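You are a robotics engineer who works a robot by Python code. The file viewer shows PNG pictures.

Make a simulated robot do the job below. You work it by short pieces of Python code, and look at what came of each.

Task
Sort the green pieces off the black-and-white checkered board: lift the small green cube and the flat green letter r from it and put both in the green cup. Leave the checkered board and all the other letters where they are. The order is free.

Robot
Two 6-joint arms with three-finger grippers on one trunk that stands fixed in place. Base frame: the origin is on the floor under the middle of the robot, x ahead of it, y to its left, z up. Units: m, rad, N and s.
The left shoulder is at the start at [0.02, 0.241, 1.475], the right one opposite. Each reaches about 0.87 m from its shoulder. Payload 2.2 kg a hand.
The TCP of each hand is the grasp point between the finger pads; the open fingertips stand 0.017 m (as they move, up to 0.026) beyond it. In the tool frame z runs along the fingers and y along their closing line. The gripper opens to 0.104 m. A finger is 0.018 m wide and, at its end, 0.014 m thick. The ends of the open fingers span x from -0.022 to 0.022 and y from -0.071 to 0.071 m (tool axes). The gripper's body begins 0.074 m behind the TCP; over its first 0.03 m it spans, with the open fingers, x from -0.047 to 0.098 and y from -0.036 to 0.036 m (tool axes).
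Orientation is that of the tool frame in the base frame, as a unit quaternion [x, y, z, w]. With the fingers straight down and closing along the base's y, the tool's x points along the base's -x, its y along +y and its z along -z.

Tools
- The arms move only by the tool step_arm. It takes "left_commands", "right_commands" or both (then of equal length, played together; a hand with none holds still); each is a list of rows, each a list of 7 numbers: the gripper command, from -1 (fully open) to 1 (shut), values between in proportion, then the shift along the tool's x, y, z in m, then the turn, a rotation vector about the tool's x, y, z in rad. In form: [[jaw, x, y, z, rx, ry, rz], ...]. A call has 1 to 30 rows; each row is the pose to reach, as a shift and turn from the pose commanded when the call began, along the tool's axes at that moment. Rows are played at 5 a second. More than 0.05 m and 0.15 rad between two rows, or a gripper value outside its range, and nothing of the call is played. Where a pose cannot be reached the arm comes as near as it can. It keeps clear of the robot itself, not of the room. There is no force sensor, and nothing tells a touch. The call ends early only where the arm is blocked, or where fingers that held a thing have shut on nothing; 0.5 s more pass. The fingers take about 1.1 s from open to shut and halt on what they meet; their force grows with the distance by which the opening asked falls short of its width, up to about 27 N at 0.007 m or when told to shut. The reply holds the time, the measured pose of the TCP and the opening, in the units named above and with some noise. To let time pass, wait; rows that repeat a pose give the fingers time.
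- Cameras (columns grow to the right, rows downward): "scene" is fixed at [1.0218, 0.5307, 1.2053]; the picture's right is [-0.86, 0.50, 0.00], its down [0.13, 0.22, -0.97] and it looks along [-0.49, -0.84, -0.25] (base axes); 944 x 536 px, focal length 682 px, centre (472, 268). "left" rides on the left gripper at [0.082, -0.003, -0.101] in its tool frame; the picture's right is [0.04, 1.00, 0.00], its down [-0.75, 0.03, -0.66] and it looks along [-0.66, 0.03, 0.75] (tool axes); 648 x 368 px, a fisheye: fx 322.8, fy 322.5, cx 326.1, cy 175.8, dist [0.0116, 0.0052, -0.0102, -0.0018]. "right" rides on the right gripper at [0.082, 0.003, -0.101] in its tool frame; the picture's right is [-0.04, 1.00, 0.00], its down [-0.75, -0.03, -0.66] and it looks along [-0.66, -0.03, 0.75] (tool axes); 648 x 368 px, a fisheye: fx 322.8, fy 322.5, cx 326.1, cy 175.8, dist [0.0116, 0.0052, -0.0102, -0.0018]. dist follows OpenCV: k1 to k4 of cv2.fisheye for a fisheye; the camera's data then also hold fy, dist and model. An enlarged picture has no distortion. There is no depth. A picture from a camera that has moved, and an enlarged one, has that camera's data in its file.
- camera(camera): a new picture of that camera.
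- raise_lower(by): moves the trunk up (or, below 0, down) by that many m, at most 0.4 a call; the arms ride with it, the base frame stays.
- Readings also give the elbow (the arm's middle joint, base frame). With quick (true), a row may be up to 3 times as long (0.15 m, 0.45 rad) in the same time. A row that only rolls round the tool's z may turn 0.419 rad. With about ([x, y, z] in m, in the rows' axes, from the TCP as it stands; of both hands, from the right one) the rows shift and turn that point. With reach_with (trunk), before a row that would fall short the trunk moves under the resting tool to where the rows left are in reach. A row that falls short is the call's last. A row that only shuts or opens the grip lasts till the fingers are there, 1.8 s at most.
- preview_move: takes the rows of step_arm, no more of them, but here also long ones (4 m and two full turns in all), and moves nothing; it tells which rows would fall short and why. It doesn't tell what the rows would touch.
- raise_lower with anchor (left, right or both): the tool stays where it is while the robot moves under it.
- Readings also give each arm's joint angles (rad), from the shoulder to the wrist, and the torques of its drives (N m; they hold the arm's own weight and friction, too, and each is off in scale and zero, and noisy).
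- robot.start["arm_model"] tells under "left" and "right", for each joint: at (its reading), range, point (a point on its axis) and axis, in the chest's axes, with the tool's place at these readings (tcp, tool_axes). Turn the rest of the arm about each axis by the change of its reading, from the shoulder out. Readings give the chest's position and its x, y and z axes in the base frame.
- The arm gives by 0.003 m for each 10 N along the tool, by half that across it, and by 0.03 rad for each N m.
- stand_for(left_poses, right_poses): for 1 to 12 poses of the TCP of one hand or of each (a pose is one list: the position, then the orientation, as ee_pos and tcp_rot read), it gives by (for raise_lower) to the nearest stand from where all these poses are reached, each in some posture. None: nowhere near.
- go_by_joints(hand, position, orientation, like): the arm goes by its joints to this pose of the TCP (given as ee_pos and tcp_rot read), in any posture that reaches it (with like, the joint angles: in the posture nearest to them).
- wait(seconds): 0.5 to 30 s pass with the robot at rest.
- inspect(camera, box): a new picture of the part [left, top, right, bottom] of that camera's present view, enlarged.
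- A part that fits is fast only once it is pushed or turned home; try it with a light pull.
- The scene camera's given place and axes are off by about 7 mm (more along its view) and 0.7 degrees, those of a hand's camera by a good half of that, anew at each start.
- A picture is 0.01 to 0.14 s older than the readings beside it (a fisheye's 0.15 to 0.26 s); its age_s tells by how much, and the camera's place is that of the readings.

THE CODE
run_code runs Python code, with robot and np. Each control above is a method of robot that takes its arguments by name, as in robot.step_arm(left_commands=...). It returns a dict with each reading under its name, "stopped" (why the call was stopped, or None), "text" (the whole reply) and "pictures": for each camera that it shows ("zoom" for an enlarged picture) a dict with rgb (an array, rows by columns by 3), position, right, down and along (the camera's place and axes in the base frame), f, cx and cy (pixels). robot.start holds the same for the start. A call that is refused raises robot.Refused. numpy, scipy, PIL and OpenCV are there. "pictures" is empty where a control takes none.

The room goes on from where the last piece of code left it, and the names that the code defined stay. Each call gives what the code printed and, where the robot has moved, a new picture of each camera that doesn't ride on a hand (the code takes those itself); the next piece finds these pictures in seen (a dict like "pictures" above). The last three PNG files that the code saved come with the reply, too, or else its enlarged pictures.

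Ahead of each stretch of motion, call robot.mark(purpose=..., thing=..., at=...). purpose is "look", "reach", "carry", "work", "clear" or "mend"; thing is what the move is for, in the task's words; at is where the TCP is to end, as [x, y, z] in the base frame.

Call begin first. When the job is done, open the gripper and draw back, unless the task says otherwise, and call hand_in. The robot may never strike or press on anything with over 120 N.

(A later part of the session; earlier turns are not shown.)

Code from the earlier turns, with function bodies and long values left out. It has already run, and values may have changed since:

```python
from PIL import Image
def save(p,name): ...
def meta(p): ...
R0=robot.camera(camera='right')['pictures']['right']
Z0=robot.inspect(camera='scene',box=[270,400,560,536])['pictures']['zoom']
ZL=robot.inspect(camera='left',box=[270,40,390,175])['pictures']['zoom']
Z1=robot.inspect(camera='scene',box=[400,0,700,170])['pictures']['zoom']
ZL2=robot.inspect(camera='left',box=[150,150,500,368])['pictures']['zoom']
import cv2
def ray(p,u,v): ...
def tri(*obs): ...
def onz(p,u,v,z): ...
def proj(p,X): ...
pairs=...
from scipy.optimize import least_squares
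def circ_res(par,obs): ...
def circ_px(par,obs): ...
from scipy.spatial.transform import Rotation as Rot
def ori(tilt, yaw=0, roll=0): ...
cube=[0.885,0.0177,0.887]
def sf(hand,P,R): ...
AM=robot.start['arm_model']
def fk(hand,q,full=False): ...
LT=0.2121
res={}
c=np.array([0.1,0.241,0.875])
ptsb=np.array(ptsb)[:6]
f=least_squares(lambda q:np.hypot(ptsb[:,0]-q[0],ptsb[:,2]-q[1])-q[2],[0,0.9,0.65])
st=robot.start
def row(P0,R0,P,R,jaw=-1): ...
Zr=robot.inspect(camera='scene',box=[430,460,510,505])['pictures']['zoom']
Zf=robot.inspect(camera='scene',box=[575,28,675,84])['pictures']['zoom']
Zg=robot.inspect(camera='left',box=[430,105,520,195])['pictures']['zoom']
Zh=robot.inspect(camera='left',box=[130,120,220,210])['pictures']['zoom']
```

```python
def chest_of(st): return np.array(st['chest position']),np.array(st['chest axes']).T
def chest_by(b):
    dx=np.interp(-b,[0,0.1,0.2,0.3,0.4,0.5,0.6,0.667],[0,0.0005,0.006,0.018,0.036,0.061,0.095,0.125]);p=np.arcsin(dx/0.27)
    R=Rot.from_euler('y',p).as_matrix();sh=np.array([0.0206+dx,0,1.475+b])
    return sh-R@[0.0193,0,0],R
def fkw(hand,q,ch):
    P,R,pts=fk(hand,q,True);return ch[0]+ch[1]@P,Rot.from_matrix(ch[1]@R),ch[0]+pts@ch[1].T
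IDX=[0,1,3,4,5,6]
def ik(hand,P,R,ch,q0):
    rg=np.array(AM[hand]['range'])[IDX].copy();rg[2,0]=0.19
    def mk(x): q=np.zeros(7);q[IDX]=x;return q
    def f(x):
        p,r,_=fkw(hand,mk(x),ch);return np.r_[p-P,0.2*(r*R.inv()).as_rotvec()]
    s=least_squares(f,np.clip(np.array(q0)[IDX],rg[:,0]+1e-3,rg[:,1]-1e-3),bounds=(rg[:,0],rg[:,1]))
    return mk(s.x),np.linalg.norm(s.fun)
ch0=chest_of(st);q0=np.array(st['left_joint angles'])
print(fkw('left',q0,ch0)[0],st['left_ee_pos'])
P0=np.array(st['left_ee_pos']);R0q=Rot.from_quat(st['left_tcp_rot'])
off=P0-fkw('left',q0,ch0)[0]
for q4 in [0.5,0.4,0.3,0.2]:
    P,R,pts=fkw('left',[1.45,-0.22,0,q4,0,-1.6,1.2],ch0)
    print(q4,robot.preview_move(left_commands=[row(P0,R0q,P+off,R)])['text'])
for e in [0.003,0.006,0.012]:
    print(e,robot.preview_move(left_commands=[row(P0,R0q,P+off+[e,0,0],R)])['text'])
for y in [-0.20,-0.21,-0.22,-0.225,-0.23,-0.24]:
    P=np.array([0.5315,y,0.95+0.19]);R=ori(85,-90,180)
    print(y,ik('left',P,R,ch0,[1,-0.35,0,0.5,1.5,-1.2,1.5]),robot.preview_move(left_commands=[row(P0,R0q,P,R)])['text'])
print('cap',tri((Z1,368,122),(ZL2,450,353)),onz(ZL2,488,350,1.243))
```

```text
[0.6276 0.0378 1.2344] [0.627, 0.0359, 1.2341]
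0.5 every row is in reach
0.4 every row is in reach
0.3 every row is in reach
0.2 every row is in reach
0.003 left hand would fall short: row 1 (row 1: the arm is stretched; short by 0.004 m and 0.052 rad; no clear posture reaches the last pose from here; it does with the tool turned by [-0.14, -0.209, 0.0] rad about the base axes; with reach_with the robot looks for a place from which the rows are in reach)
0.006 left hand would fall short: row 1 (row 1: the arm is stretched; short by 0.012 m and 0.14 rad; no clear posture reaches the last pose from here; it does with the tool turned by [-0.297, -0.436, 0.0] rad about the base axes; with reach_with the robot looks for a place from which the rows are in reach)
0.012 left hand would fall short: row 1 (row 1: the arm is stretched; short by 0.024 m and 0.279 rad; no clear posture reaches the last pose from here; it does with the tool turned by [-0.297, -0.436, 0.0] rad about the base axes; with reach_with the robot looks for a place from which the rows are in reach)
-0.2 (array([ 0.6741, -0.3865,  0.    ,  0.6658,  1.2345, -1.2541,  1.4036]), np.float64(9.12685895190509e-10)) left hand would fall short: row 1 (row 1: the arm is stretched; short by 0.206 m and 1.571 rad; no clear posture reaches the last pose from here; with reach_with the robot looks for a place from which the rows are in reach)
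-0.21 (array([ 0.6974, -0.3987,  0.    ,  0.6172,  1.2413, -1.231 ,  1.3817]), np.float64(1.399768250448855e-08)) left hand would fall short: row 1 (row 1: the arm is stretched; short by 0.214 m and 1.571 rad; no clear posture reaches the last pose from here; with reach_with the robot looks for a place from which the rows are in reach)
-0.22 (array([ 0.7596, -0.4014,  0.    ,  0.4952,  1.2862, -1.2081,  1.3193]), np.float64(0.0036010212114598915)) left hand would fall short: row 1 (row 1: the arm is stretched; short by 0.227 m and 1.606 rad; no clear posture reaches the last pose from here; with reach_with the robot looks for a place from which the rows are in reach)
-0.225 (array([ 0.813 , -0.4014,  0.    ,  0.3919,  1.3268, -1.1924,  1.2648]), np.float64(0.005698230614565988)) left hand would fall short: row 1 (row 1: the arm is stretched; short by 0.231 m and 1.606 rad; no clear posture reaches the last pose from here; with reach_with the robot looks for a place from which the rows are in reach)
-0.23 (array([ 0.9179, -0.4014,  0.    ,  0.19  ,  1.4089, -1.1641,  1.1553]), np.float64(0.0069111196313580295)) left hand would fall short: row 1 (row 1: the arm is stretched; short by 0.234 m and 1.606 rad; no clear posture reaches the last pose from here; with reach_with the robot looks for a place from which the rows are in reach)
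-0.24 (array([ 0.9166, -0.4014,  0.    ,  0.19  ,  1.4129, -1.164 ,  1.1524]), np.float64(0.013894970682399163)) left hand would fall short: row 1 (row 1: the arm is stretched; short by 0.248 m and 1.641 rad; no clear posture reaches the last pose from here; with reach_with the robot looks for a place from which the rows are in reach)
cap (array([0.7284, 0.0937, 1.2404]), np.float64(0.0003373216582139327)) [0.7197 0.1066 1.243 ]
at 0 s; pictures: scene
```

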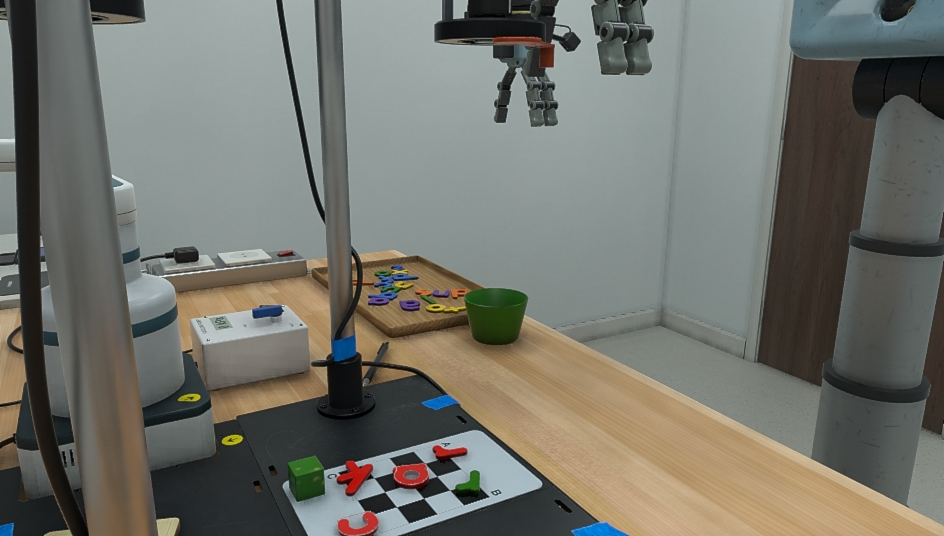

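```python
def jrows(qa,qb,ch,P0,R0,n=25,jaw=-1):
    off=P0-fkw('left',qa,ch)[0];rows=[]
    for s in np.linspace(0,1,n+1)[1:]:
        P,R,_=fkw('left',qa+(qb-qa)*s,ch);rows.append(row(P0,R0,P+off,R,jaw))
    return rows
for q2 in [-0.34,-0.35,-0.36,-0.37,-0.38,-0.39,-0.40,-0.41]:
    qb=np.array([0.85,q2,0,0.35,1.33,-1.19,1.26]);P,R,pts=fkw('left',qb,ch0)
    print(q2,P+off,R.as_matrix()[:,2],robot.preview_move(left_commands=jrows(q0,qb,ch0,P0,R0q))['text'])
```

```text
-0.34 [ 0.5584 -0.1877  1.1251] [ 0.0219 -0.9917 -0.1266] left hand would fall short: row 2, 3, 4, 5, 6, 7, 8, 9, 10, 11, 12, 13, 14, 15, 16, 17, 18, 19, 20, 21, 22, 23, 24, 25 (row 2: the arm would meet the robot's body; short by 0.017 m and 0.07 rad; no clear posture reaches the last pose from here; with reach_with the robot looks for a place from which the rows are in reach)
-0.35 [ 0.5552 -0.194   1.1279] [ 0.0144 -0.9927 -0.1201] left hand would fall short: row 1, 2, 3, 4, 5, 6, 7, 8, 9, 10, 11, 12, 13, 14, 15, 16, 17, 18, 19, 20, 21, 22, 23, 24, 25 (row 1: the arm would meet the robot's body; short by 0.006 m and 0.017 rad; no clear posture reaches the last pose from here; with reach_with the robot looks for a place from which the rows are in reach)
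-0.36 [ 0.5519 -0.2003  1.1308] [ 0.007  -0.9935 -0.1135] left hand would fall short: row 1, 2, 3, 4, 5, 6, 7, 8, 9, 10, 11, 12, 13, 14, 15, 16, 17, 18, 19, 20, 21, 22, 23, 24, 25 (row 1: the arm would meet the robot's body; short by 0.008 m and 0.035 rad; no clear posture reaches the last pose from here; with reach_with the robot looks for a place from which the rows are in reach)
-0.37 [ 0.5486 -0.2066  1.1337] [-0.0005 -0.9943 -0.1069] left hand would fall short: row 1, 2, 3, 4, 5, 6, 7, 8, 9, 10, 11, 12, 13, 14, 15, 16, 17, 18, 19, 20, 21, 22, 23, 24, 25 (row 1: the arm would meet the robot's body; short by 0.009 m and 0.035 rad; no clear posture reaches the last pose from here; with reach_with the robot looks for a place from which the rows are in reach)
-0.38 [ 0.5452 -0.2128  1.1367] [-0.0079 -0.9949 -0.1004] left hand would fall short: row 1, 2, 3, 4, 5, 6, 7, 8, 9, 10, 11, 12, 13, 14, 15, 16, 17, 18, 19, 20, 21, 22, 23, 24, 25 (row 1: the arm would meet the robot's body; short by 0.012 m and 0.035 rad; no clear posture reaches the last pose from here; with reach_with the robot looks for a place from which the rows are in reach)
-0.39 [ 0.5418 -0.2189  1.1397] [-0.0154 -0.9955 -0.0938] left hand would fall short: row 1, 2, 3, 4, 5, 6, 7, 8, 9, 10, 11, 12, 13, 14, 15, 16, 17, 18, 19, 20, 21, 22, 23, 24, 25 (row 1: the arm would meet the robot's body; short by 0.012 m and 0.035 rad; no clear posture reaches the last pose from here; with reach_with the robot looks for a place from which the rows are in reach)
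-0.4 [ 0.5383 -0.225   1.1428] [-0.0229 -0.9959 -0.0872] left hand would fall short: row 1, 2, 3, 4, 5, 6, 7, 8, 9, 10, 11, 12, 13, 14, 15, 16, 17, 18, 19, 20, 21, 22, 23, 24, 25 (row 1: the arm would meet the robot's body; short by 0.013 m and 0.052 rad; no clear posture reaches the last pose from here; with reach_with the robot looks for a place from which the rows are in reach)
-0.41 [ 0.5348 -0.2311  1.1459] [-0.0304 -0.9963 -0.0806] left hand would fall short: row 1, 2, 3, 4, 5, 6, 7, 8, 9, 10, 11, 12, 13, 14, 15, 16, 17, 18, 19, 20, 21, 22, 23, 24, 25 (row 1: the arm would meet the robot's body; short by 0.014 m and 0.052 rad; no clear posture reaches the last pose from here; with reach_with the robot looks for a place from which the rows are in reach)
at 0 s; pictures: scene
```

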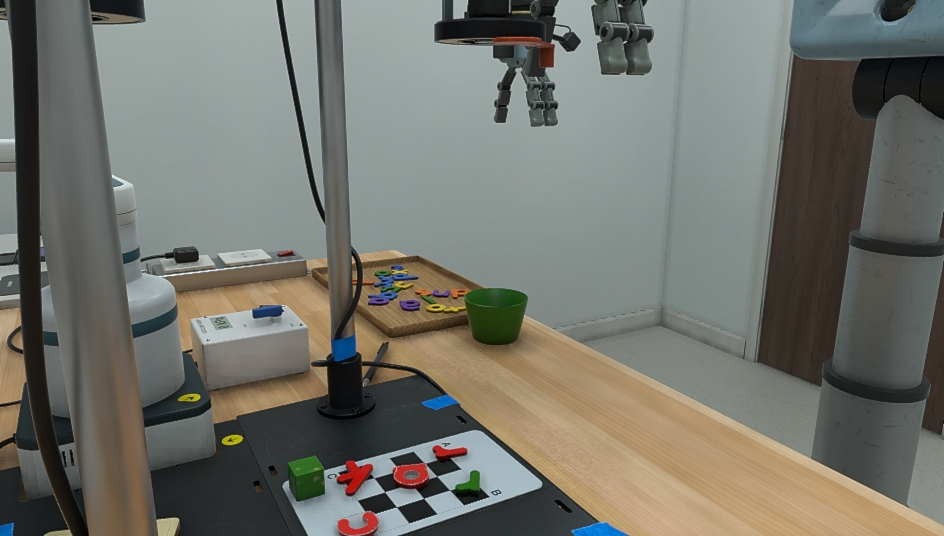

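```python
def jrows2(qs,ch,P0,R0,n=10,jaw=-1,hand='left'):
    off=P0-fkw(hand,qs[0],ch)[0];rows=[]
    for qa,qb in zip(qs[:-1],qs[1:]):
        for s in np.linspace(0,1,n+1)[1:]:
            P,R,_=fkw(hand,qa+(qb-qa)*s,ch);rows.append(row(P0,R0,P+off,R,jaw))
    return rows
lim={}
for q1 in [0.4,0.6,0.8,0.9,1.0,1.1,1.2,1.3,1.4,1.6,1.8,2.0,2.2]:
    lo,hi=-0.15,-0.43;last=''
    for i in range(7):
        m=(lo+hi)/2
        qa=np.array([q1,-0.12,0,0.4,0.3,-1.4,0.4]);qb=qa.copy();qb[1]=m
        t=robot.preview_move(left_commands=jrows2([q0,qa,qb],ch0,P0,R0q))['text']
        if t.startswith('every'): lo=m
        else: hi=m;last=t
    lim[q1]=lo;print(q1,round(lo,3),last[:130])
```

```text
0.4 -0.176 left hand would fall short: row 20 (row 20: the arm would meet the robot's body; short by 0.005 m and 0.0 rad; another posture of 
0.6 -0.231 left hand would fall short: row 20 (row 20: the arm would meet the robot's body; short by 0.003 m and 0.0 rad; no clear posture re
0.8 -0.281 left hand would fall short: row 20 (row 20: the arm would meet the robot's body; short by 0.003 m and 0.0 rad; no clear posture re
0.9 -0.303 left hand would fall short: row 20 (row 20: the arm would meet the robot's body; short by 0.004 m and 0.0 rad; another posture of 
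1.0 -0.323 left hand would fall short: row 20 (row 20: the arm would meet the robot's body; short by 0.005 m and 0.0 rad; no clear posture re
1.1 -0.338 left hand would fall short: row 20 (row 20: the arm would meet the robot's body; short by 0.004 m and 0.0 rad; another posture of 
1.2 -0.351 left hand would fall short: row 20 (row 20: the arm would meet the robot's body; short by 0.005 m and 0.0 rad; the last pose is in
1.3 -0.36 left hand would fall short: row 20 (row 20: the arm would meet the robot's body; short by 0.004 m and 0.0 rad; the last pose is in
1.4 -0.369 left hand would fall short: row 20 (row 20: the arm would meet the robot's body; short by 0.005 m and 0.0 rad; the last pose is in
1.6 -0.373 left hand would fall short: row 20 (row 20: the arm would meet the robot's body; short by 0.004 m and 0.0 rad; no clear posture re
1.8 -0.362 left hand would fall short: row 20 (row 20: the arm would meet the robot's body; short by 0.004 m and 0.0 rad; no clear posture re
2.0 -0.34 left hand would fall short: row 20 (row 20: the arm would meet the robot's body; short by 0.004 m and 0.0 rad; no clear posture re
2.2 -0.303 left hand would fall short: row 20 (row 20: the arm would meet the robot's body; short by 0.005 m and 0.0 rad; the last pose is in
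at 0 s; pictures: scene
```

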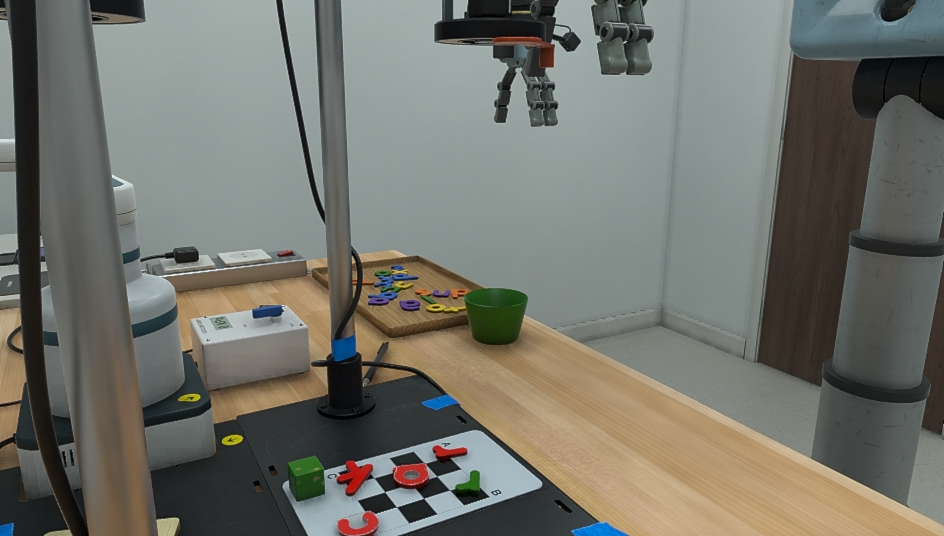

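```python
from scipy.interpolate import PchipInterpolator, CubicSpline
DOWN=Rot.from_quat([0,1,0,0])
def ori2(tilt,head=0,spin=0):
    h=np.radians(head);return Rot.from_rotvec(np.radians(tilt)*np.array([np.sin(h),-np.cos(h),0]))*Rot.from_euler('z',spin,degrees=True)*DOWN
def w2t(W,R): return np.array(W)+R.apply([0,0,LT])
def t2w(P,R): return np.array(P)-R.apply([0,0,LT])
def jaw(g): return float(np.clip(1-g/0.052,-1,1))
def sd_cyl(X,c,r,z0,z1):
    a=np.hypot(X[:,0]-c[0],X[:,1]-c[1])-r;b=np.maximum(z0-X[:,2],X[:,2]-z1)
    return np.minimum(np.maximum(a,b),0)+np.hypot(np.maximum(a,0),np.maximum(b,0))
def sd_box(X,lo,hi):
    q=np.maximum(np.array(lo)-X,X-np.array(hi));return np.minimum(q.max(1),0)+np.linalg.norm(np.maximum(q,0),axis=1)
OBS={'ring':lambda X:sd_cyl(X,(0.714,0.027),0.046,1.242,1.262),'lens':lambda X:sd_cyl(X,(0.714,0.027),0.028,1.26,1.45),
 'pivot':lambda X:sd_cyl(X,(0.673,0.054),0.008,1.221,1.245),'cap':lambda X:sd_cyl(X,(0.728,0.094),0.023,1.236,1.245),
 'pole':lambda X:sd_cyl(X,(0.80,-0.123),0.02,0.86,1.6),'flange':lambda X:sd_cyl(X,(0.80,-0.123),0.035,0.86,0.885),
 'cup':lambda X:sd_cyl(X,(0.5315,-0.25),0.046,0.86,0.922),'table':lambda X:sd_box(X,(0.426,-0.8,0.82),(1.3,0.8,0.862)),
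 'board':lambda X:sd_box(X,(0.68,-0.2,0.86),(1.1,0.25,0.874)),'letters':lambda X:sd_box(X,(0.733,-0.003,0.86),(0.862,0.06,0.879)),
 'pump':lambda X:sd_box(X,(0.79,-0.40,0.86),(0.95,-0.24,0.945)),'dobot':lambda X:sd_box(X,(0.94,-0.27,0.86),(1.15,-0.07,1.2))}
def boxpts(lo,hi,n=4):
    return np.stack(np.meshgrid(*[np.linspace(a,b,n) for a,b in zip(lo,hi)]),-1).reshape(-1,3)
def hand_pts(g):
    yk=max(0.045,g/2+0.024)
    cam=np.array([0.082,0,-0.101])+boxpts((-0.011,-0.015,0),(0.011,0.015,0.024),3)@np.array([[0.75,0,0.66],[0,1,0],[0.66,0,-0.75]])
    return {'tips':boxpts((-0.022,-g/2-0.016,-0.01),(0.022,g/2+0.016,0.026)),'fing':boxpts((-0.024,-yk,-0.074),(0.024,yk,-0.01)),'body':boxpts((-0.048,-0.038,-0.17),(0.045,0.038,-0.074),5),'cam':cam}
def clear(hand,q,ch,g):
    P,R,pts=fkw(hand,q,ch);parts={k:(P+R.apply(v),0) for k,v in hand_pts(g).items()}
    s=np.linspace(0,1,10)[:,None]
    parts['wrist']=(pts[5:6],0.055);parts['fore']=(pts[4]+(pts[5]-pts[4])*(s*1.25-0.25),0.05);parts['elbow']=(pts[3:4],0.065);parts['upper']=(pts[1]+(pts[2]-pts[1])*s*2.85,0.05)
    out={}
    for k,(X,r) in parts.items():
        for o,f in OBS.items(): out[k+'-'+o]=f(X).min()-r
    return out
qr0=np.array(st['right_joint angles']);PR0=np.array(st['right_ee_pos'])
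for P,t in [((0.45,-0.40,1.17),0),((0.5,-0.38,1.17),5),((0.55,-0.35,1.175),10),((0.62,-0.31,1.18),14),((0.68,-0.28,1.18),18)]:
    R=ori2(t);q,e=ik('right',np.array(P),R,ch0,[0.6,0.2,0,1.5,0,-1.8,0]);print(P,q,round(e,5))
    tr=np.array([fkw('right',qr0+(q-qr0)*s,ch0)[0] for s in np.linspace(0,1,11)]);u=(P-PR0)/np.linalg.norm(P-PR0);d=tr-PR0
    print('  dev',np.linalg.norm(d-np.outer(d@u,u),axis=1).max(),'zmin',tr[:,2].min(),tr[5])
```

```text
(0.45, -0.4, 1.17) [ 0.3528  0.6468  0.      1.822   0.7617 -2.0071  0.1942] 0.02523
  dev 0.10452219430861756 zmin 1.155430209217029 [ 0.3777 -0.5184  1.183 ]
(0.5, -0.38, 1.17) [ 0.4872  0.4615  0.      1.6923  0.5145 -2.0071  0.0736] 0.01692
  dev 0.13387759088666723 zmin 1.1460321327601484 [ 0.4022 -0.5457  1.1812]
(0.55, -0.35, 1.175) [ 0.6243  0.2936  0.      1.5581  0.292  -2.007  -0.0039] 6e-05
  dev 0.16307033724414832 zmin 1.1397911998167831 [ 0.4234 -0.5716  1.1805]
(0.62, -0.31, 1.18) [ 0.7759  0.1537  0.      1.3161  0.1379 -1.849  -0.0401] 0.0
  dev 0.2091254255022048 zmin 1.126812144037072 [ 0.4539 -0.6099  1.1836]
(0.68, -0.28, 1.18) [ 0.9144  0.0744  0.      1.0451  0.0617 -1.6452 -0.0374] 0.0
  dev 0.25991094060621134 zmin 1.1133772499207955 [ 0.4777 -0.6545  1.1917]
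at 0 s; pictures: none, as the robot has not moved
```

```python
P=np.array([0.56,-0.345,1.18]);R=ori2(16);q,e=ik('right',P,R,ch0,[0.6,0.2,0,1.5,0,-1.8,0]);print(q,e)
robot.mark(purpose='reach',thing='small green cube',at=P.tolist())
st=robot.go_by_joints(hand='right',position=P.tolist(),orientation=R.as_quat().tolist(),like=q.tolist())
print(st['text'])
CMD={'right':(P,R,0.104),'left':(P0,R0q,0.104)}
```

```text
[ 0.5932  0.2943  0.      1.6155  0.2989 -1.9262  0.0139] 3.763831348874785e-08
time_s: 4.2
left_ee_pos: [0.627, 0.0358, 1.2342]
left_tcp_rot: [0.0, 1.0, 0.001, -0.001]
left_finger_gap: 0.104
left_joint angles: [1.171, -0.344, 0.0, 0.696, -0.14, -1.887, 0.276]
left_joint torques: [23.71, -1.83, -1.5, 6.81, -0.02, 0.11, 0.03]
left_elbow: [0.3272, 0.1246, 1.3772]
right_ee_pos: [0.5609, -0.3446, 1.1795]
right_tcp_rot: [-0.001, 0.99, -0.002, 0.138]
right_finger_gap: 0.1042
right_joint angles: [0.593, 0.29, 0.0, 1.614, 0.29, -1.927, 0.009]
right_joint torques: [17.59, 4.06, -0.12, 6.06, 0.18, 0.54, 0.0]
right_elbow: [0.2294, -0.3369, 1.2203]
trunk travel left (down, up): [-0.667, 0.075]
chest position: [0.0013, 0.0003, 1.4754]
chest axes: [[1.0, 0.0, -0.0017], [0.0, 1.0, 0.0001], [0.0017, -0.0001, 1.0]]
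at 4 s; pictures: scene
```

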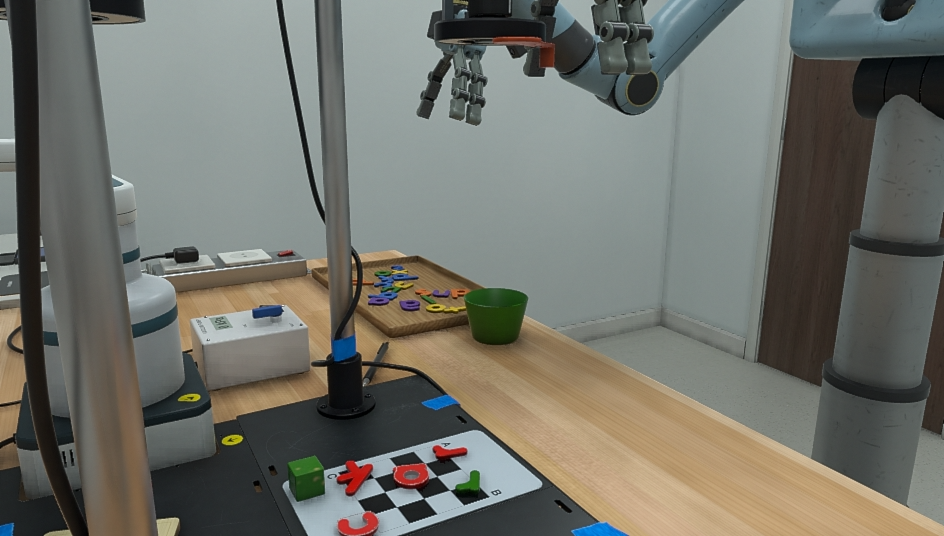

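```python
R1=robot.camera(camera='right')['pictures']['right'];save(R1,'a.png')
Za=robot.inspect(camera='scene',box=[500,0,760,148])['pictures']['zoom']
im=Za['rgb'].copy();ch=chest_of(st);_,_,pts=fkw('right',st['right_joint angles'],ch)
for X in [pts[3],pts[4],pts[1]+(pts[2]-pts[1])*2.5]:
    uv=proj(Za,X);dep=(X-Za['position'])@Za['along'];cv2.circle(im,tuple(int(v) for v in uv),int(0.05*Za['f']/dep),(255,0,0),1)
Image.fromarray(im).save('b.png')
def path(hand,wps,space='wrist'):
    # wps: list of (pos,R,gap) in TCP terms; smooth curve through them, begun at the commanded pose
    w=[CMD[hand]]+list(wps);Rb=w[0][1];L=LT if space=='wrist' else 0
    X=np.array([np.r_[np.array(p)-r.apply([0,0,L]),(r*Rb.inv()).as_rotvec(),g] for p,r,g in w])
    d=np.r_[0,np.cumsum([max(1e-3,np.hypot(np.linalg.norm(b[:3]-a[:3]),0.2*np.linalg.norm(b[3:6]-a[3:6]))) for a,b in zip(X[:-1],X[1:])])]
    f=PchipInterpolator(d/d[-1],X)
    def ev(s):
        x=f(s);R=Rot.from_rotvec(x[3:6])*Rb;return x[:3]+R.apply([0,0,L]),R,float(x[6])
    return ev
def cost(ev,v,w):
    ss=np.linspace(0,1,201);ps=[ev(s) for s in ss]
    c=np.r_[0,np.cumsum([max(1e-6,np.linalg.norm(b[0]-a[0])/v,(b[1]*a[1].inv()).magnitude()/w) for a,b in zip(ps[:-1],ps[1:])])]
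    return ss,c
def plan(v=0.03,w=0.10,nmin=3,**evs):
    cs={h:cost(e,v,w) for h,e in evs.items()};n=int(min(30,max(nmin,np.ceil(max(c[-1] for _,c in cs.values())*1.3))))
    t=np.linspace(0,1,1001);vel=np.clip(np.minimum(t,1-t)/0.23,0,1);u=np.cumsum(vel);u/=u[-1]
    us=np.interp(np.linspace(0,1,n+1)[1:],t,u)
    return {h:[evs[h](np.interp(x*c[-1],c,ss)) for x in us] for h,(ss,c) in cs.items()}
def rows_of(pl): return {h+'_commands':[row(CMD[h][0],CMD[h][1],p,r,jaw(g)) for p,r,g in ps] for h,ps in pl.items()}
def q2lim(q1): return np.interp(q1,list(lim.keys()),list(lim.values()))+0.006
def check(pl,ch=None,qs=None,top=5,verbose=False):
    ch=ch or chest_of(st);outq={}
    for h,ps in pl.items():
        q=np.array(qs[h] if qs else st[h+'_joint angles']);mn={};Q=[];E=[]
        for p,r,g in ps:
            q=q.copy();q[3]=max(q[3],0.35);q,e=ik(h,p,r,ch,q);Q.append(q);E.append(e)
            for k,v in clear(h,q,ch,g).items(): mn[k]=min(mn.get(k,9),v)
            if verbose: print(p,q,round(e,4))
        Q=np.array(Q);outq[h]=q
        print(h,len(ps),'rows; ik err %.4f; q4 min %.2f; q6 min %.2f; q2 margin %.3f'%(max(E),Q[:,3].min(),Q[:,5].min(),(Q[:,1]-q2lim(Q[:,0])).min()),'end',q)
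        print('   ',[(k,round(float(v),3)) for k,v in sorted(mn.items(),key=lambda kv:kv[1])[:top]])
    return outq
def run(pl,show=True):
    global st
    st=robot.step_arm(**rows_of(pl))
    for h,ps in pl.items(): CMD[h]=ps[-1]
    if st['stopped'] or 'short' in st['text']: print(st['text'])
    if show: status()
def status():
    for h in ['left','right']:
        print(h,np.array(st[h+'_ee_pos']),'err',np.array(st[h+'_ee_pos'])-CMD[h][0],(Rot.from_quat(st[h+'_tcp_rot'])*CMD[h][1].inv()).as_rotvec(),'gap',st[h+'_finger_gap'],'q',st[h+'_joint angles'],'tq',st[h+'_joint torques'],'elb',st[h+'_elbow'])
    ch=chest_of(st);print('t',st['time_s'],'shoulder',ch[0]+ch[1]@[0.0193,0,0],'stopped',st['stopped'])
RL=ori2(22,0,58.6);RR=ori2(22,0,5)
pl=plan(left=path('left',[(w2t((0.617,0.12,1.442),ori2(2,0,12)),ori2(2,0,12),0.07),(w2t((0.655,0.215,1.385),RL),RL,0.018)]),
        right=path('right',[(w2t((0.655,-0.20,1.385),RR),RR,0.05)]))
qs=check(pl);print(robot.preview_move(**rows_of(pl))['text'])
for b in [-0.13,-0.25,-0.4,-0.52]:
    print(b);check({h:[(ps[-1][0]-[0,0,0.13],)+ps[-1][1:]] for h,ps in pl.items()},chest_by(b),qs)
for b in [-0.5,-0.52,-0.55]:
  for t,yw in [(52,12),(54,12),(56,12),(54,15)]:
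    print(b,t,yw);check({'right':[(np.array([0.874,0.0155,0.910]),ori(t,yw),0.05)]},chest_by(b),qs)
```

```text
left 16 rows; ik err 0.0000; q4 min 0.69; q6 min -1.99; q2 margin -0.003 end [ 1.0966 -0.0443  0.      0.6947 -0.034  -1.4066  1.0572]
    [('wrist-lens', 0.006), ('fore-lens', 0.011), ('body-lens', 0.012), ('fing-pivot', 0.013), ('fing-ring', 0.015)]
right 16 rows; ik err 0.0000; q4 min 0.69; q6 min -1.92; q2 margin 0.265 end [ 1.1007 -0.0669  0.      0.6855 -0.051  -1.4023 -0.0347]
    [('tips-pole', 0.032), ('fing-pole', 0.037), ('body-pole', 0.043), ('wrist-pole', 0.089), ('fore-pole', 0.094)]
every row is in reach
-0.13
left 1 rows; ik err 0.0000; q4 min 0.72; q6 min -1.42; q2 margin 0.287 end [ 1.0907 -0.0441  0.      0.7204 -0.0343 -1.4201  1.0562]
    [('body-cap', 0.059), ('wrist-cap', 0.064), ('fore-cap', 0.069), ('body-ring', 0.091), ('cam-pivot', 0.092)]
right 1 rows; ik err 0.0000; q4 min 0.71; q6 min -1.42; q2 margin 0.263 end [ 1.0947 -0.0679  0.      0.7111 -0.0521 -1.4157 -0.0351]
    [('tips-pole', 0.032), ('fing-pole', 0.037), ('body-pole', 0.043), ('wrist-pole', 0.089), ('fore-pole', 0.094)]
-0.25
left 1 rows; ik err 0.0000; q4 min 0.88; q6 min -1.69; q2 margin 0.302 end [ 1.2423 -0.0466  0.      0.8758 -0.0323 -1.6906  1.0527]
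    [('body-cap', 0.059), ('wrist-cap', 0.064), ('fore-cap', 0.069), ('body-ring', 0.091), ('cam-pivot', 0.092)]
right 1 rows; ik err 0.0000; q4 min 0.87; q6 min -1.69; q2 margin 0.278 end [ 1.2453 -0.0717  0.      0.8684 -0.0491 -1.6869 -0.0405]
    [('tips-pole', 0.032), ('fing-pole', 0.037), ('body-pole', 0.043), ('wrist-pole', 0.089), ('fore-pole', 0.094)]
-0.4
left 1 rows; ik err 0.0000; q4 min 0.86; q6 min -1.93; q2 margin 0.320 end [ 1.583  -0.0464  0.      0.8605 -0.0241 -1.9265  1.0548]
    [('body-cap', 0.059), ('wrist-cap', 0.064), ('fore-cap', 0.069), ('body-ring', 0.091), ('cam-pivot', 0.092)]
right 1 rows; ik err 0.0000; q4 min 0.85; q6 min -1.92; q2 margin 0.296 end [ 1.586  -0.0712  0.      0.8531 -0.0362 -1.9226 -0.0372]
    [('tips-pole', 0.032), ('fing-pole', 0.037), ('body-pole', 0.043), ('wrist-pole', 0.089), ('fore-pole', 0.094)]
-0.52
left 1 rows; ik err 0.0037; q4 min 0.63; q6 min -2.01; q2 margin 0.290 end [ 2.006  -0.0435  0.      0.6321 -0.0098 -2.0071  1.0611]
    [('body-cap', 0.056), ('wrist-cap', 0.061), ('fore-cap', 0.066), ('body-ring', 0.09), ('cam-pivot', 0.09)]
right 1 rows; ik err 0.0030; q4 min 0.63; q6 min -2.01; q2 margin 0.267 end [ 2.0048 -0.0667  0.      0.6342 -0.0146 -2.0071 -0.0279]
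    [('tips-pole', 0.03), ('fing-pole', 0.035), ('body-pole', 0.04), ('elbow-cup', 0.078), ('wrist-pole', 0.086)]
-0.5 52 12
right 1 rows; ik err 0.0057; q4 min 0.19; q6 min -0.85; q2 margin 0.018 end [ 1.8012 -0.3382  0.      0.19   -0.1319 -0.8476  0.1665]
    [('tips-board', 0.002), ('tips-letters', 0.005), ('tips-table', 0.014), ('cam-letters', 0.015), ('fing-letters', 0.017)]
-0.5 54 12
right 1 rows; ik err 0.0018; q4 min 0.19; q6 min -0.82; q2 margin 0.017 end [ 1.7953 -0.3396  0.      0.19   -0.1439 -0.8196  0.1743]
    [('tips-board', 0.003), ('tips-letters', 0.005), ('cam-letters', 0.011), ('tips-table', 0.015), ('cam-board', 0.015)]
-0.5 56 12
right 1 rows; ik err 0.0000; q4 min 0.36; q6 min -0.87; q2 margin 0.017 end [ 1.7009 -0.3447  0.      0.3599 -0.1693 -0.8696  0.1578]
    [('tips-board', 0.003), ('tips-letters', 0.006), ('cam-letters', 0.007), ('cam-board', 0.011), ('tips-table', 0.015)]
-0.5 54 15
right 1 rows; ik err 0.0011; q4 min 0.19; q6 min -0.82; q2 margin 0.030 end [ 1.7959 -0.3262  0.      0.19   -0.0717 -0.8153  0.0866]
    [('tips-board', 0.003), ('tips-letters', 0.005), ('cam-letters', 0.012), ('tips-table', 0.015), ('cam-board', 0.015)]
-0.52 52 12
right 1 rows; ik err 0.0024; q4 min 0.19; q6 min -0.89; q2 margin 0.009 end [ 1.8623 -0.3406  0.      0.19   -0.1215 -0.8906  0.1672]
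    [('tips-board', 0.002), ('tips-letters', 0.005), ('tips-table', 0.014), ('cam-letters', 0.016), ('fing-letters', 0.018)]
-0.52 54 12
right 1 rows; ik err 0.0000; q4 min 0.34; q6 min -0.94; q2 margin 0.012 end [ 1.7768 -0.3455  0.      0.3443 -0.1479 -0.9361  0.1554]
    [('tips-board', 0.003), ('tips-letters', 0.005), ('cam-letters', 0.012), ('tips-table', 0.015), ('cam-board', 0.016)]
-0.52 56 12
right 1 rows; ik err 0.0000; q4 min 0.48; q6 min -0.96; q2 margin 0.010 end [ 1.7008 -0.3513  0.      0.4755 -0.17   -0.9598  0.1414]
    [('tips-board', 0.003), ('tips-letters', 0.006), ('cam-letters', 0.007), ('cam-board', 0.011), ('tips-table', 0.015)]
-0.52 54 15
right 1 rows; ik err 0.0000; q4 min 0.38; q6 min -0.95; q2 margin 0.026 end [ 1.7614 -0.3326  0.      0.3754 -0.0847 -0.9461  0.0746]
    [('tips-board', 0.003), ('tips-letters', 0.005), ('cam-letters', 0.012), ('tips-table', 0.015), ('cam-board', 0.016)]
-0.55 52 12
right 1 rows; ik err 0.0000; q4 min 0.34; q6 min -1.02; q2 margin 0.001 end [ 1.8776 -0.3467  0.      0.3379 -0.1229 -1.0228  0.1531]
    [('tips-board', 0.003), ('tips-letters', 0.005), ('tips-table', 0.015), ('cam-letters', 0.017), ('fing-letters', 0.018)]
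-0.55 54 12
right 1 rows; ik err 0.0000; q4 min 0.48; q6 min -1.05; q2 margin 0.003 end [ 1.7959 -0.3532  0.      0.4819 -0.1487 -1.0541  0.1396]
    [('tips-board', 0.003), ('tips-letters', 0.005), ('elbow-table', 0.007), ('cam-letters', 0.012), ('fore-table', 0.013)]
-0.55 56 12
right 1 rows; ik err 0.0000; q4 min 0.57; q6 min -1.06; q2 margin 0.001 end [ 1.7406 -0.3588  0.      0.5729 -0.1674 -1.0575  0.1296]
    [('elbow-table', -0.011), ('fore-table', -0.002), ('tips-board', 0.003), ('tips-letters', 0.006), ('cam-letters', 0.007)]
-0.55 54 15
right 1 rows; ik err 0.0000; q4 min 0.50; q6 min -1.06; q2 margin 0.017 end [ 1.787  -0.3399  0.      0.5005 -0.0886 -1.0583  0.0686]
    [('tips-board', 0.003), ('elbow-table', 0.004), ('tips-letters', 0.005), ('fore-table', 0.011), ('cam-letters', 0.012)]
at 4 s; pictures: scene, a.png, b.png
```

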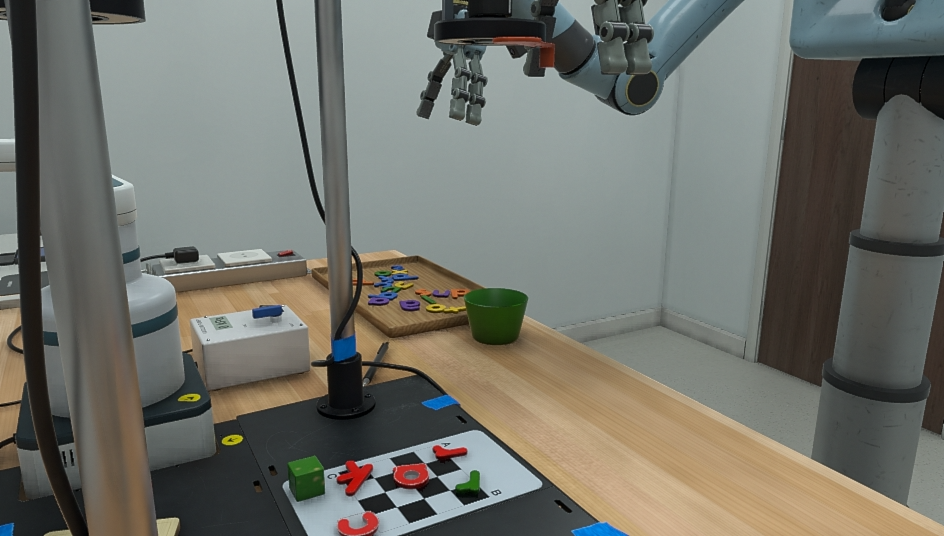

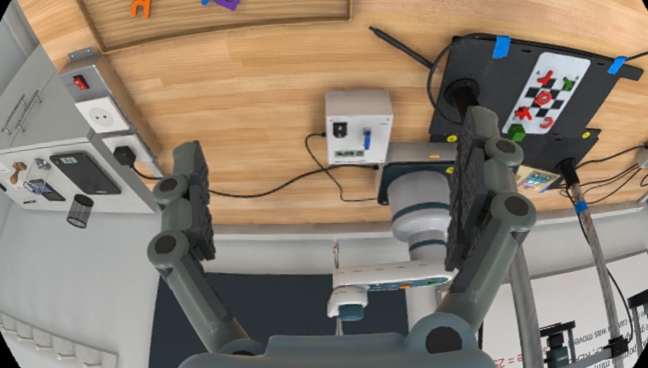

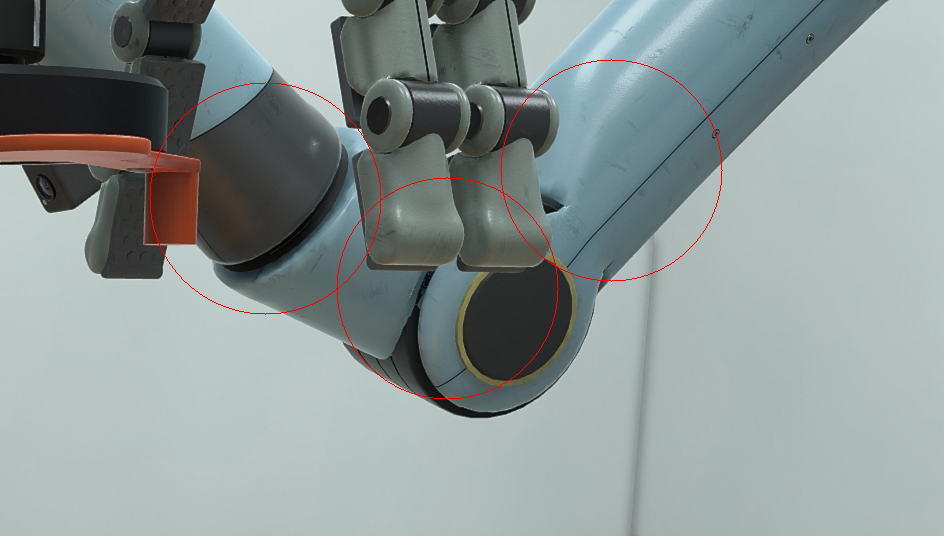

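```python
Zb=robot.inspect(camera='scene',box=[380,55,520,135])['pictures']['zoom'];save(Zb,'a.png')
def tcp(s,h): return np.array(s[h+'_ee_pos']),Rot.from_quat(s[h+'_tcp_rot'])
st1=st;st0=robot.start
for p,s,h in [(Zf,st0,'left'),(Z1,st0,'left'),(Z1,st0,'right'),(Zb,st1,'right')]:
    P,R=tcp(s,h);print(h,[proj(p,P+R.apply(x)) for x in [(0,0.058,0.017),(0,-0.058,0.017)]])
ZR2=robot.inspect(camera='right',box=[495,45,600,145])['pictures']['zoom'];save(ZR2,'b.png')
```

```text
left [array([430.2306, 433.9901]), array([-356.3464,  457.6298])]
left [array([694.1029, 231.5395]), array([431.9147, 239.4193])]
right [array([433.98  , 394.8239]), array([308.4948, 385.1595])]
right [array([530.1684, 444.5391]), array([274.3351, 421.3693])]
at 4 s; pictures: a.png, b.png
```

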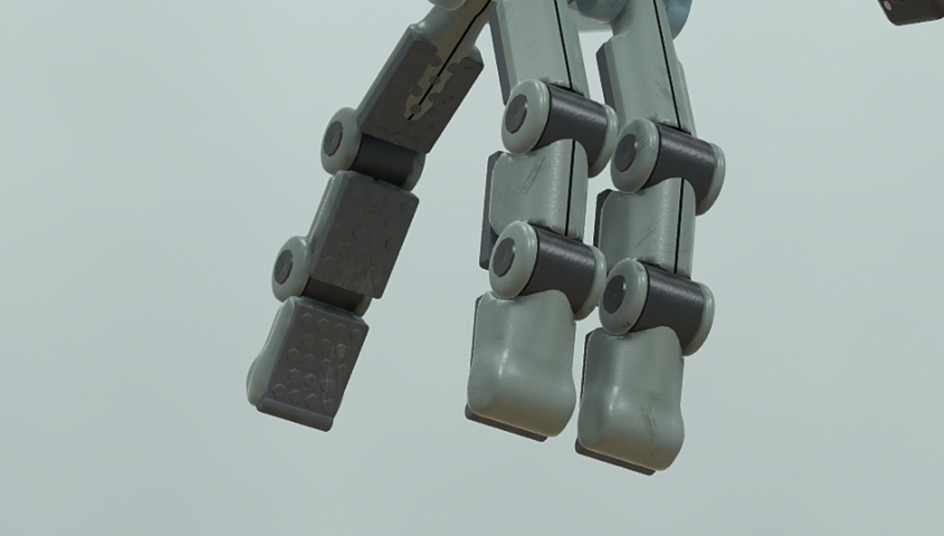

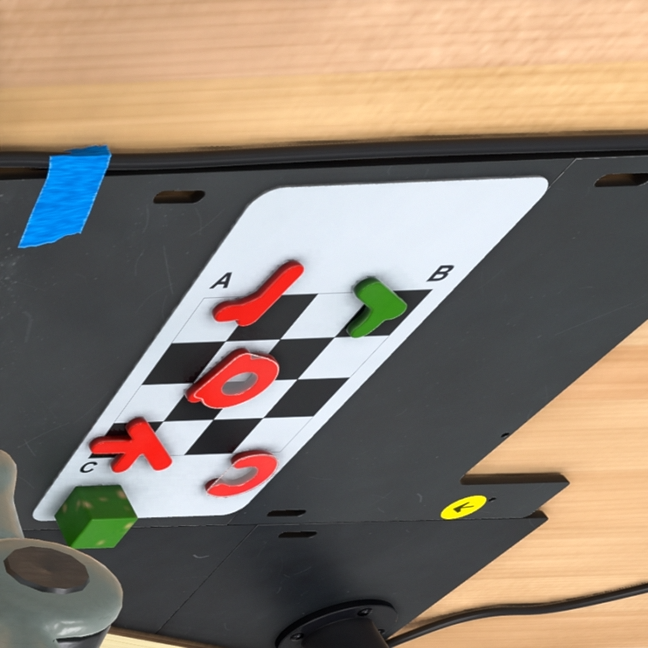

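```python
# bundle adjustment: scene pose (6), left mount (6), right mount (6), board x,y,z,yaw,size
PAR=np.r_[np.zeros(18),0.754,0.0016,0.8737,0,0.0247]
def grid(i,j,par=None):
    par=PAR if par is None else par;x,y,z,a,s=par[18:23]
    return np.array([x+s*(i*np.cos(a)-j*np.sin(a)),y+s*(i*np.sin(a)+j*np.cos(a)),z])
def cor(p,name,par=None):
    par=PAR if par is None else par;k={'scene':0,'left':6,'right':12}[name];M=np.stack([p['right'],p['down'],p['along']],1)
    M2=M@Rot.from_rotvec(par[k+3:k+6]).as_matrix();o=dict(p);o['position']=p['position']+M@par[k:k+3];o['right'],o['down'],o['along']=M2.T;return o
CORN=[(1,1),(1,2),(1,3),(2,3),(3,2),(3,3),(0,2),(0,4),(1,0),(1,4),(2,0),(2,4),(3,4),(4,2),(4,3)]
def refine(p,uv,win=6):
    g=cv2.cvtColor(p['rgb'],cv2.COLOR_RGB2GRAY);c=np.array([[uv]],np.float32)
    cv2.cornerSubPix(g,c,(win,win),(-1,-1),(3,40,0.01));return c[0,0].astype(float)
OB=[]
def add(p,name,d):
    for ij,uv in d.items(): OB.append((p,name,ij,refine(p,uv,4)))
ijs=[(0,4),(4,4),(0,2),(1,2),(1,4),(1,0),(2,0),(3,4),(2,4),(3,3),(4,2)]
add(ZL,'left',{ij:a for ij,(a,b) in zip(ijs,pairs) if ij!=(4,4)});add(Z0,'scene',{ij:b for ij,(a,b) in zip(ijs,pairs) if ij!=(4,4)})
add(ZR2,'right',{(0,4):(432,289),(0,2):(317,293),(1,2):(281,340),(1,4):(388,335),(1,0):(171,343),(2,0):(142,384),(2,4):(348,378),(3,4):(312,416),(3,3):(263,418),(4,2):(184,455),(4,3):(231,454),(1,3):(334,337)})
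TIP=[]
for p,s,h,y,uv in [(Zf,st0,'left',0.058,(453,447)),(Z1,st0,'right',0.058,(449,398)),(Z1,st0,'right',-0.058,(317,387)),(Zb,st1,'right',0.058,(560,445)),(Zb,st1,'right',-0.058,(293,421))]:
    P,R=tcp(s,h);TIP.append((p,'scene',P+R.apply([0,y,0.017]),np.array(uv,float)))
def ba():
    global PAR
    def f(par):
        r=[]
        for p,n,ij,uv in OB:
            X=grid(*ij,par);c=cor(p,n,par);dep=(X-c['position'])@c['along'];r+=list((proj(c,X)-uv)/p['f']*dep/0.0006)
        for p,n,X,uv in TIP:
            c=cor(p,n,par);dep=(X-c['position'])@c['along'];r+=list((proj(c,X)-uv)/p['f']*dep/0.0007)
        sg=np.r_[[0.005,0.005,0.009],[0.009]*3,[0.003]*3,[0.005]*3,[0.003]*3,[0.005]*3]
        return np.r_[r,par[:18]/sg]
    s=least_squares(f,PAR,x_scale=0.005,loss='soft_l1');PAR=s.x;sd=np.sqrt(np.diag(np.linalg.inv(s.jac.T@s.jac)))
    print('cams',PAR[:18].reshape(3,6),'\nboard',PAR[18:],'sd',sd[18:],'rms',np.sqrt(np.mean(s.fun**2)),'max',abs(s.fun).max())
ba()
RL=ori2(28,0,58.6)
pl=plan(left=path('left',[(w2t((0.612,0.09,1.445),ori2(3,0,5)),ori2(3,0,5),0.08),(w2t((0.622,0.16,1.43),ori2(8,0,25)),ori2(8,0,25),0.05),(w2t((0.665,0.21,1.395),RL),RL,0.018)]))
qs=check(pl);print(robot.preview_move(**rows_of(pl))['text'])
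for b in [-0.19,-0.4,-0.46,-0.53]:
    check({h:[(ps[-1][0]-[0,0,0.19],)+ps[-1][1:]] for h,ps in pl.items()},chest_by(b),qs)
```

```text
cams [[ 0.0014  0.0001 -0.0002  0.0005 -0.0045 -0.0075]
 [ 0.0002 -0.0016 -0.0007  0.0024 -0.0009  0.0027]
 [ 0.0002  0.0004  0.0007 -0.0002 -0.0005  0.0016]] 
board [ 0.7523  0.0005  0.872  -0.0019  0.0248] sd [0.0022 0.0021 0.0023 0.0037 0.0002] rms 0.5314541012521237 max 3.4451738642857226
left 16 rows; ik err 0.0000; q4 min 0.58; q6 min -1.97; q2 margin -0.005 end [ 1.1711 -0.0509  0.      0.5756 -0.0416 -1.2575  1.0676]
    [('wrist-lens', 0.006), ('tips-pivot', 0.011), ('fore-lens', 0.011), ('fing-pivot', 0.012), ('body-lens', 0.012)]
every row is in reach
left 1 rows; ik err 0.0000; q4 min 0.65; q6 min -1.30; q2 margin 0.288 end [ 1.1519 -0.0514  0.      0.6531 -0.0428 -1.2973  1.0651]
    [('wrist-cap', 0.058), ('fore-cap', 0.063), ('body-cap', 0.078), ('wrist-ring', 0.093), ('wrist-pivot', 0.094)]
left 1 rows; ik err 0.0000; q4 min 0.88; q6 min -1.75; q2 margin 0.309 end [ 1.4904 -0.0556  0.      0.8829 -0.0366 -1.7519  1.0584]
    [('wrist-cap', 0.058), ('fore-cap', 0.063), ('body-cap', 0.078), ('wrist-ring', 0.093), ('wrist-pivot', 0.094)]
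left 1 rows; ik err 0.0000; q4 min 0.87; q6 min -1.85; q2 margin 0.309 end [ 1.65   -0.0555  0.      0.8748 -0.0326 -1.847   1.0595]
    [('wrist-cap', 0.058), ('fore-cap', 0.063), ('body-cap', 0.078), ('elbow-table', 0.081), ('upper-table', 0.086)]
left 1 rows; ik err 0.0000; q4 min 0.82; q6 min -1.93; q2 margin 0.294 end [ 1.8709 -0.0543  0.      0.8161 -0.0256 -1.9323  1.0623]
    [('upper-table', 0.052), ('wrist-cap', 0.058), ('elbow-table', 0.06), ('fore-cap', 0.063), ('body-cap', 0.078)]
at 4 s; pictures: scene
```

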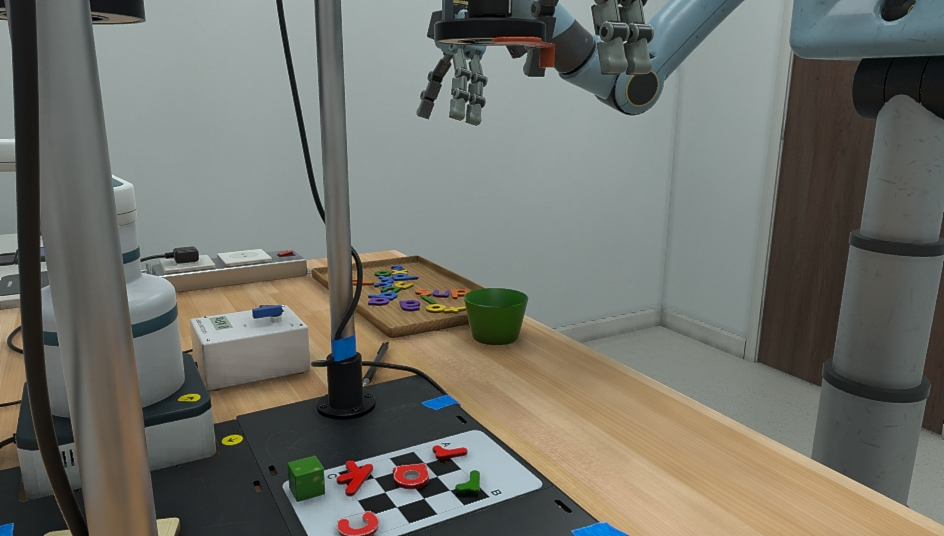

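```python
robot.mark(purpose='reach',thing='flat green letter r',at=(pl['left'][-1][0]-[0,0,0.19]).tolist())
run(pl)
def trunk(by,**k):
    global st
    old={h:tcp(st,h) for h in CMD};st=robot.raise_lower(by=by,**k)
    for h in CMD:
        if k.get('anchor') not in (h,'both'):
            P,R=tcp(st,h);CMD[h]=(CMD[h][0]+P-old[h][0],R*old[h][1].inv()*CMD[h][1],CMD[h][2])
    print(st['text'].split('time_s')[0],st['trunk travel left (down, up)'],st['chest axes']);status()
if not st['stopped']: trunk(-0.19)
L2=robot.camera(camera='left')['pictures']['left'];save(L2,'a.png')
R2=robot.camera(camera='right')['pictures']['right'];save(R2,'b.png')
```

```text
left [0.7653 0.2106 1.2078] err [0.0007 0.0006 0.0001] [-0.0043  0.0038 -0.0062] gap 0.018 q [1.175, -0.045, 0.0, 0.567, -0.031, -1.257, 1.059] tq [25.34, 0.32, -1.98, 7.44, 0.0, 0.88, 0.13] elb [0.3471, 0.2282, 1.3693]
right [ 0.5609 -0.3447  1.1792] err [ 0.0009  0.0003 -0.0008] [-0.0042  0.0003  0.0014] gap 0.1042 q [0.593, 0.291, 0.0, 1.614, 0.291, -1.925, 0.01] tq [17.47, 4.07, -0.05, 6.34, 0.08, 0.51, -0.01] elb [0.2294, -0.3417, 1.2181]
t 8.2 shoulder [0.0207 0.0004 1.4754] stopped None
 [-0.477, 0.265] [[0.9997, 0.0, -0.0262], [0.0, 1.0, 0.0001], [0.0262, -0.0001, 0.9997]]
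left [0.7653 0.2111 1.0193] err [0.0007 0.0006 0.0001] [-0.0044  0.0038 -0.0063] gap 0.018 q [1.157, -0.049, 0.0, 0.665, -0.038, -1.307, 1.066] tq [24.71, 0.2, -1.32, 7.14, -0.09, 1.03, 0.14] elb [0.3526, 0.2259, 1.1659]
right [ 0.56   -0.3453  0.9911] err [ 0.0009  0.0003 -0.0008] [-0.0042  0.0003  0.0014] gap 0.1042 q [0.606, 0.298, 0.0, 1.644, 0.304, -1.941, 0.019] tq [16.88, 3.71, -0.04, 6.02, 0.01, 0.6, -0.01] elb [0.2312, -0.3424, 1.0257]
t 11.0 shoulder [ 0.0251 -0.0003  1.2851] stopped None
at 11 s; pictures: scene, a.png, b.png
```

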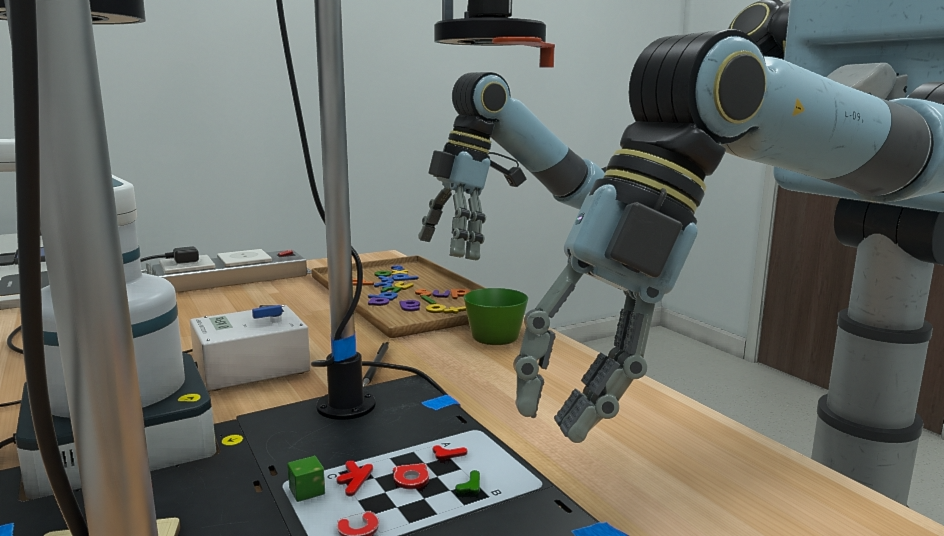

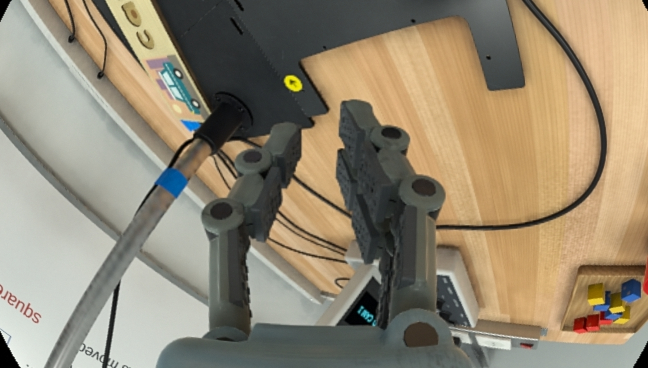

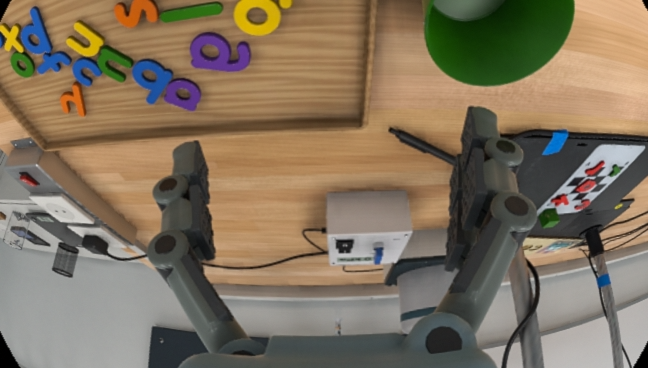

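```python
st2=st
Zt=robot.inspect(camera='scene',box=[480,360,640,450])['pictures']['zoom'];save(Zt,'a.png')
Zu=robot.inspect(camera='left',box=[260,85,390,175])['pictures']['zoom'];save(Zu,'b.png')
Zw=robot.inspect(camera='scene',box=[380,120,600,270])['pictures']['zoom']
im=Zw['rgb'].copy();P,R=tcp(st,'right');c=cor(Zw,'scene')
for k in ['cam','body']:
    for X in hand_pts(0.104)[k]: cv2.circle(im,tuple(int(v) for v in proj(c,P+R.apply(X))),1,(255,0,0),-1)
Image.fromarray(im).save('c.png')
P,R=tcp(st,'left');c=cor(Zt,'scene');print('cam in tool',R.inv().apply(c['position']-P))
for x in [(-0.009,-0.009,0.026),(0.009,-0.009,0.026),(-0.022,0.009,0.026),(0.022,0.009,0.026)]: print(x,proj(c,P+R.apply(x)),proj(cor(Zu,'left'),P+R.apply(x)))
```

```text
cam in tool [-0.4358 -0.1026 -0.046 ]
(-0.009, -0.009, 0.026) [343.5194 371.6701] [235.3717 430.4952]
(0.009, -0.009, 0.026) [322.6289 332.5264] [234.6366 274.5134]
(-0.022, 0.009, 0.026) [516.8925 472.0671] [405.1589 533.7719]
(0.022, 0.009, 0.026) [450.8191 369.6449] [439.4059 151.7167]
at 11 s; pictures: a.png, b.png, c.png
```

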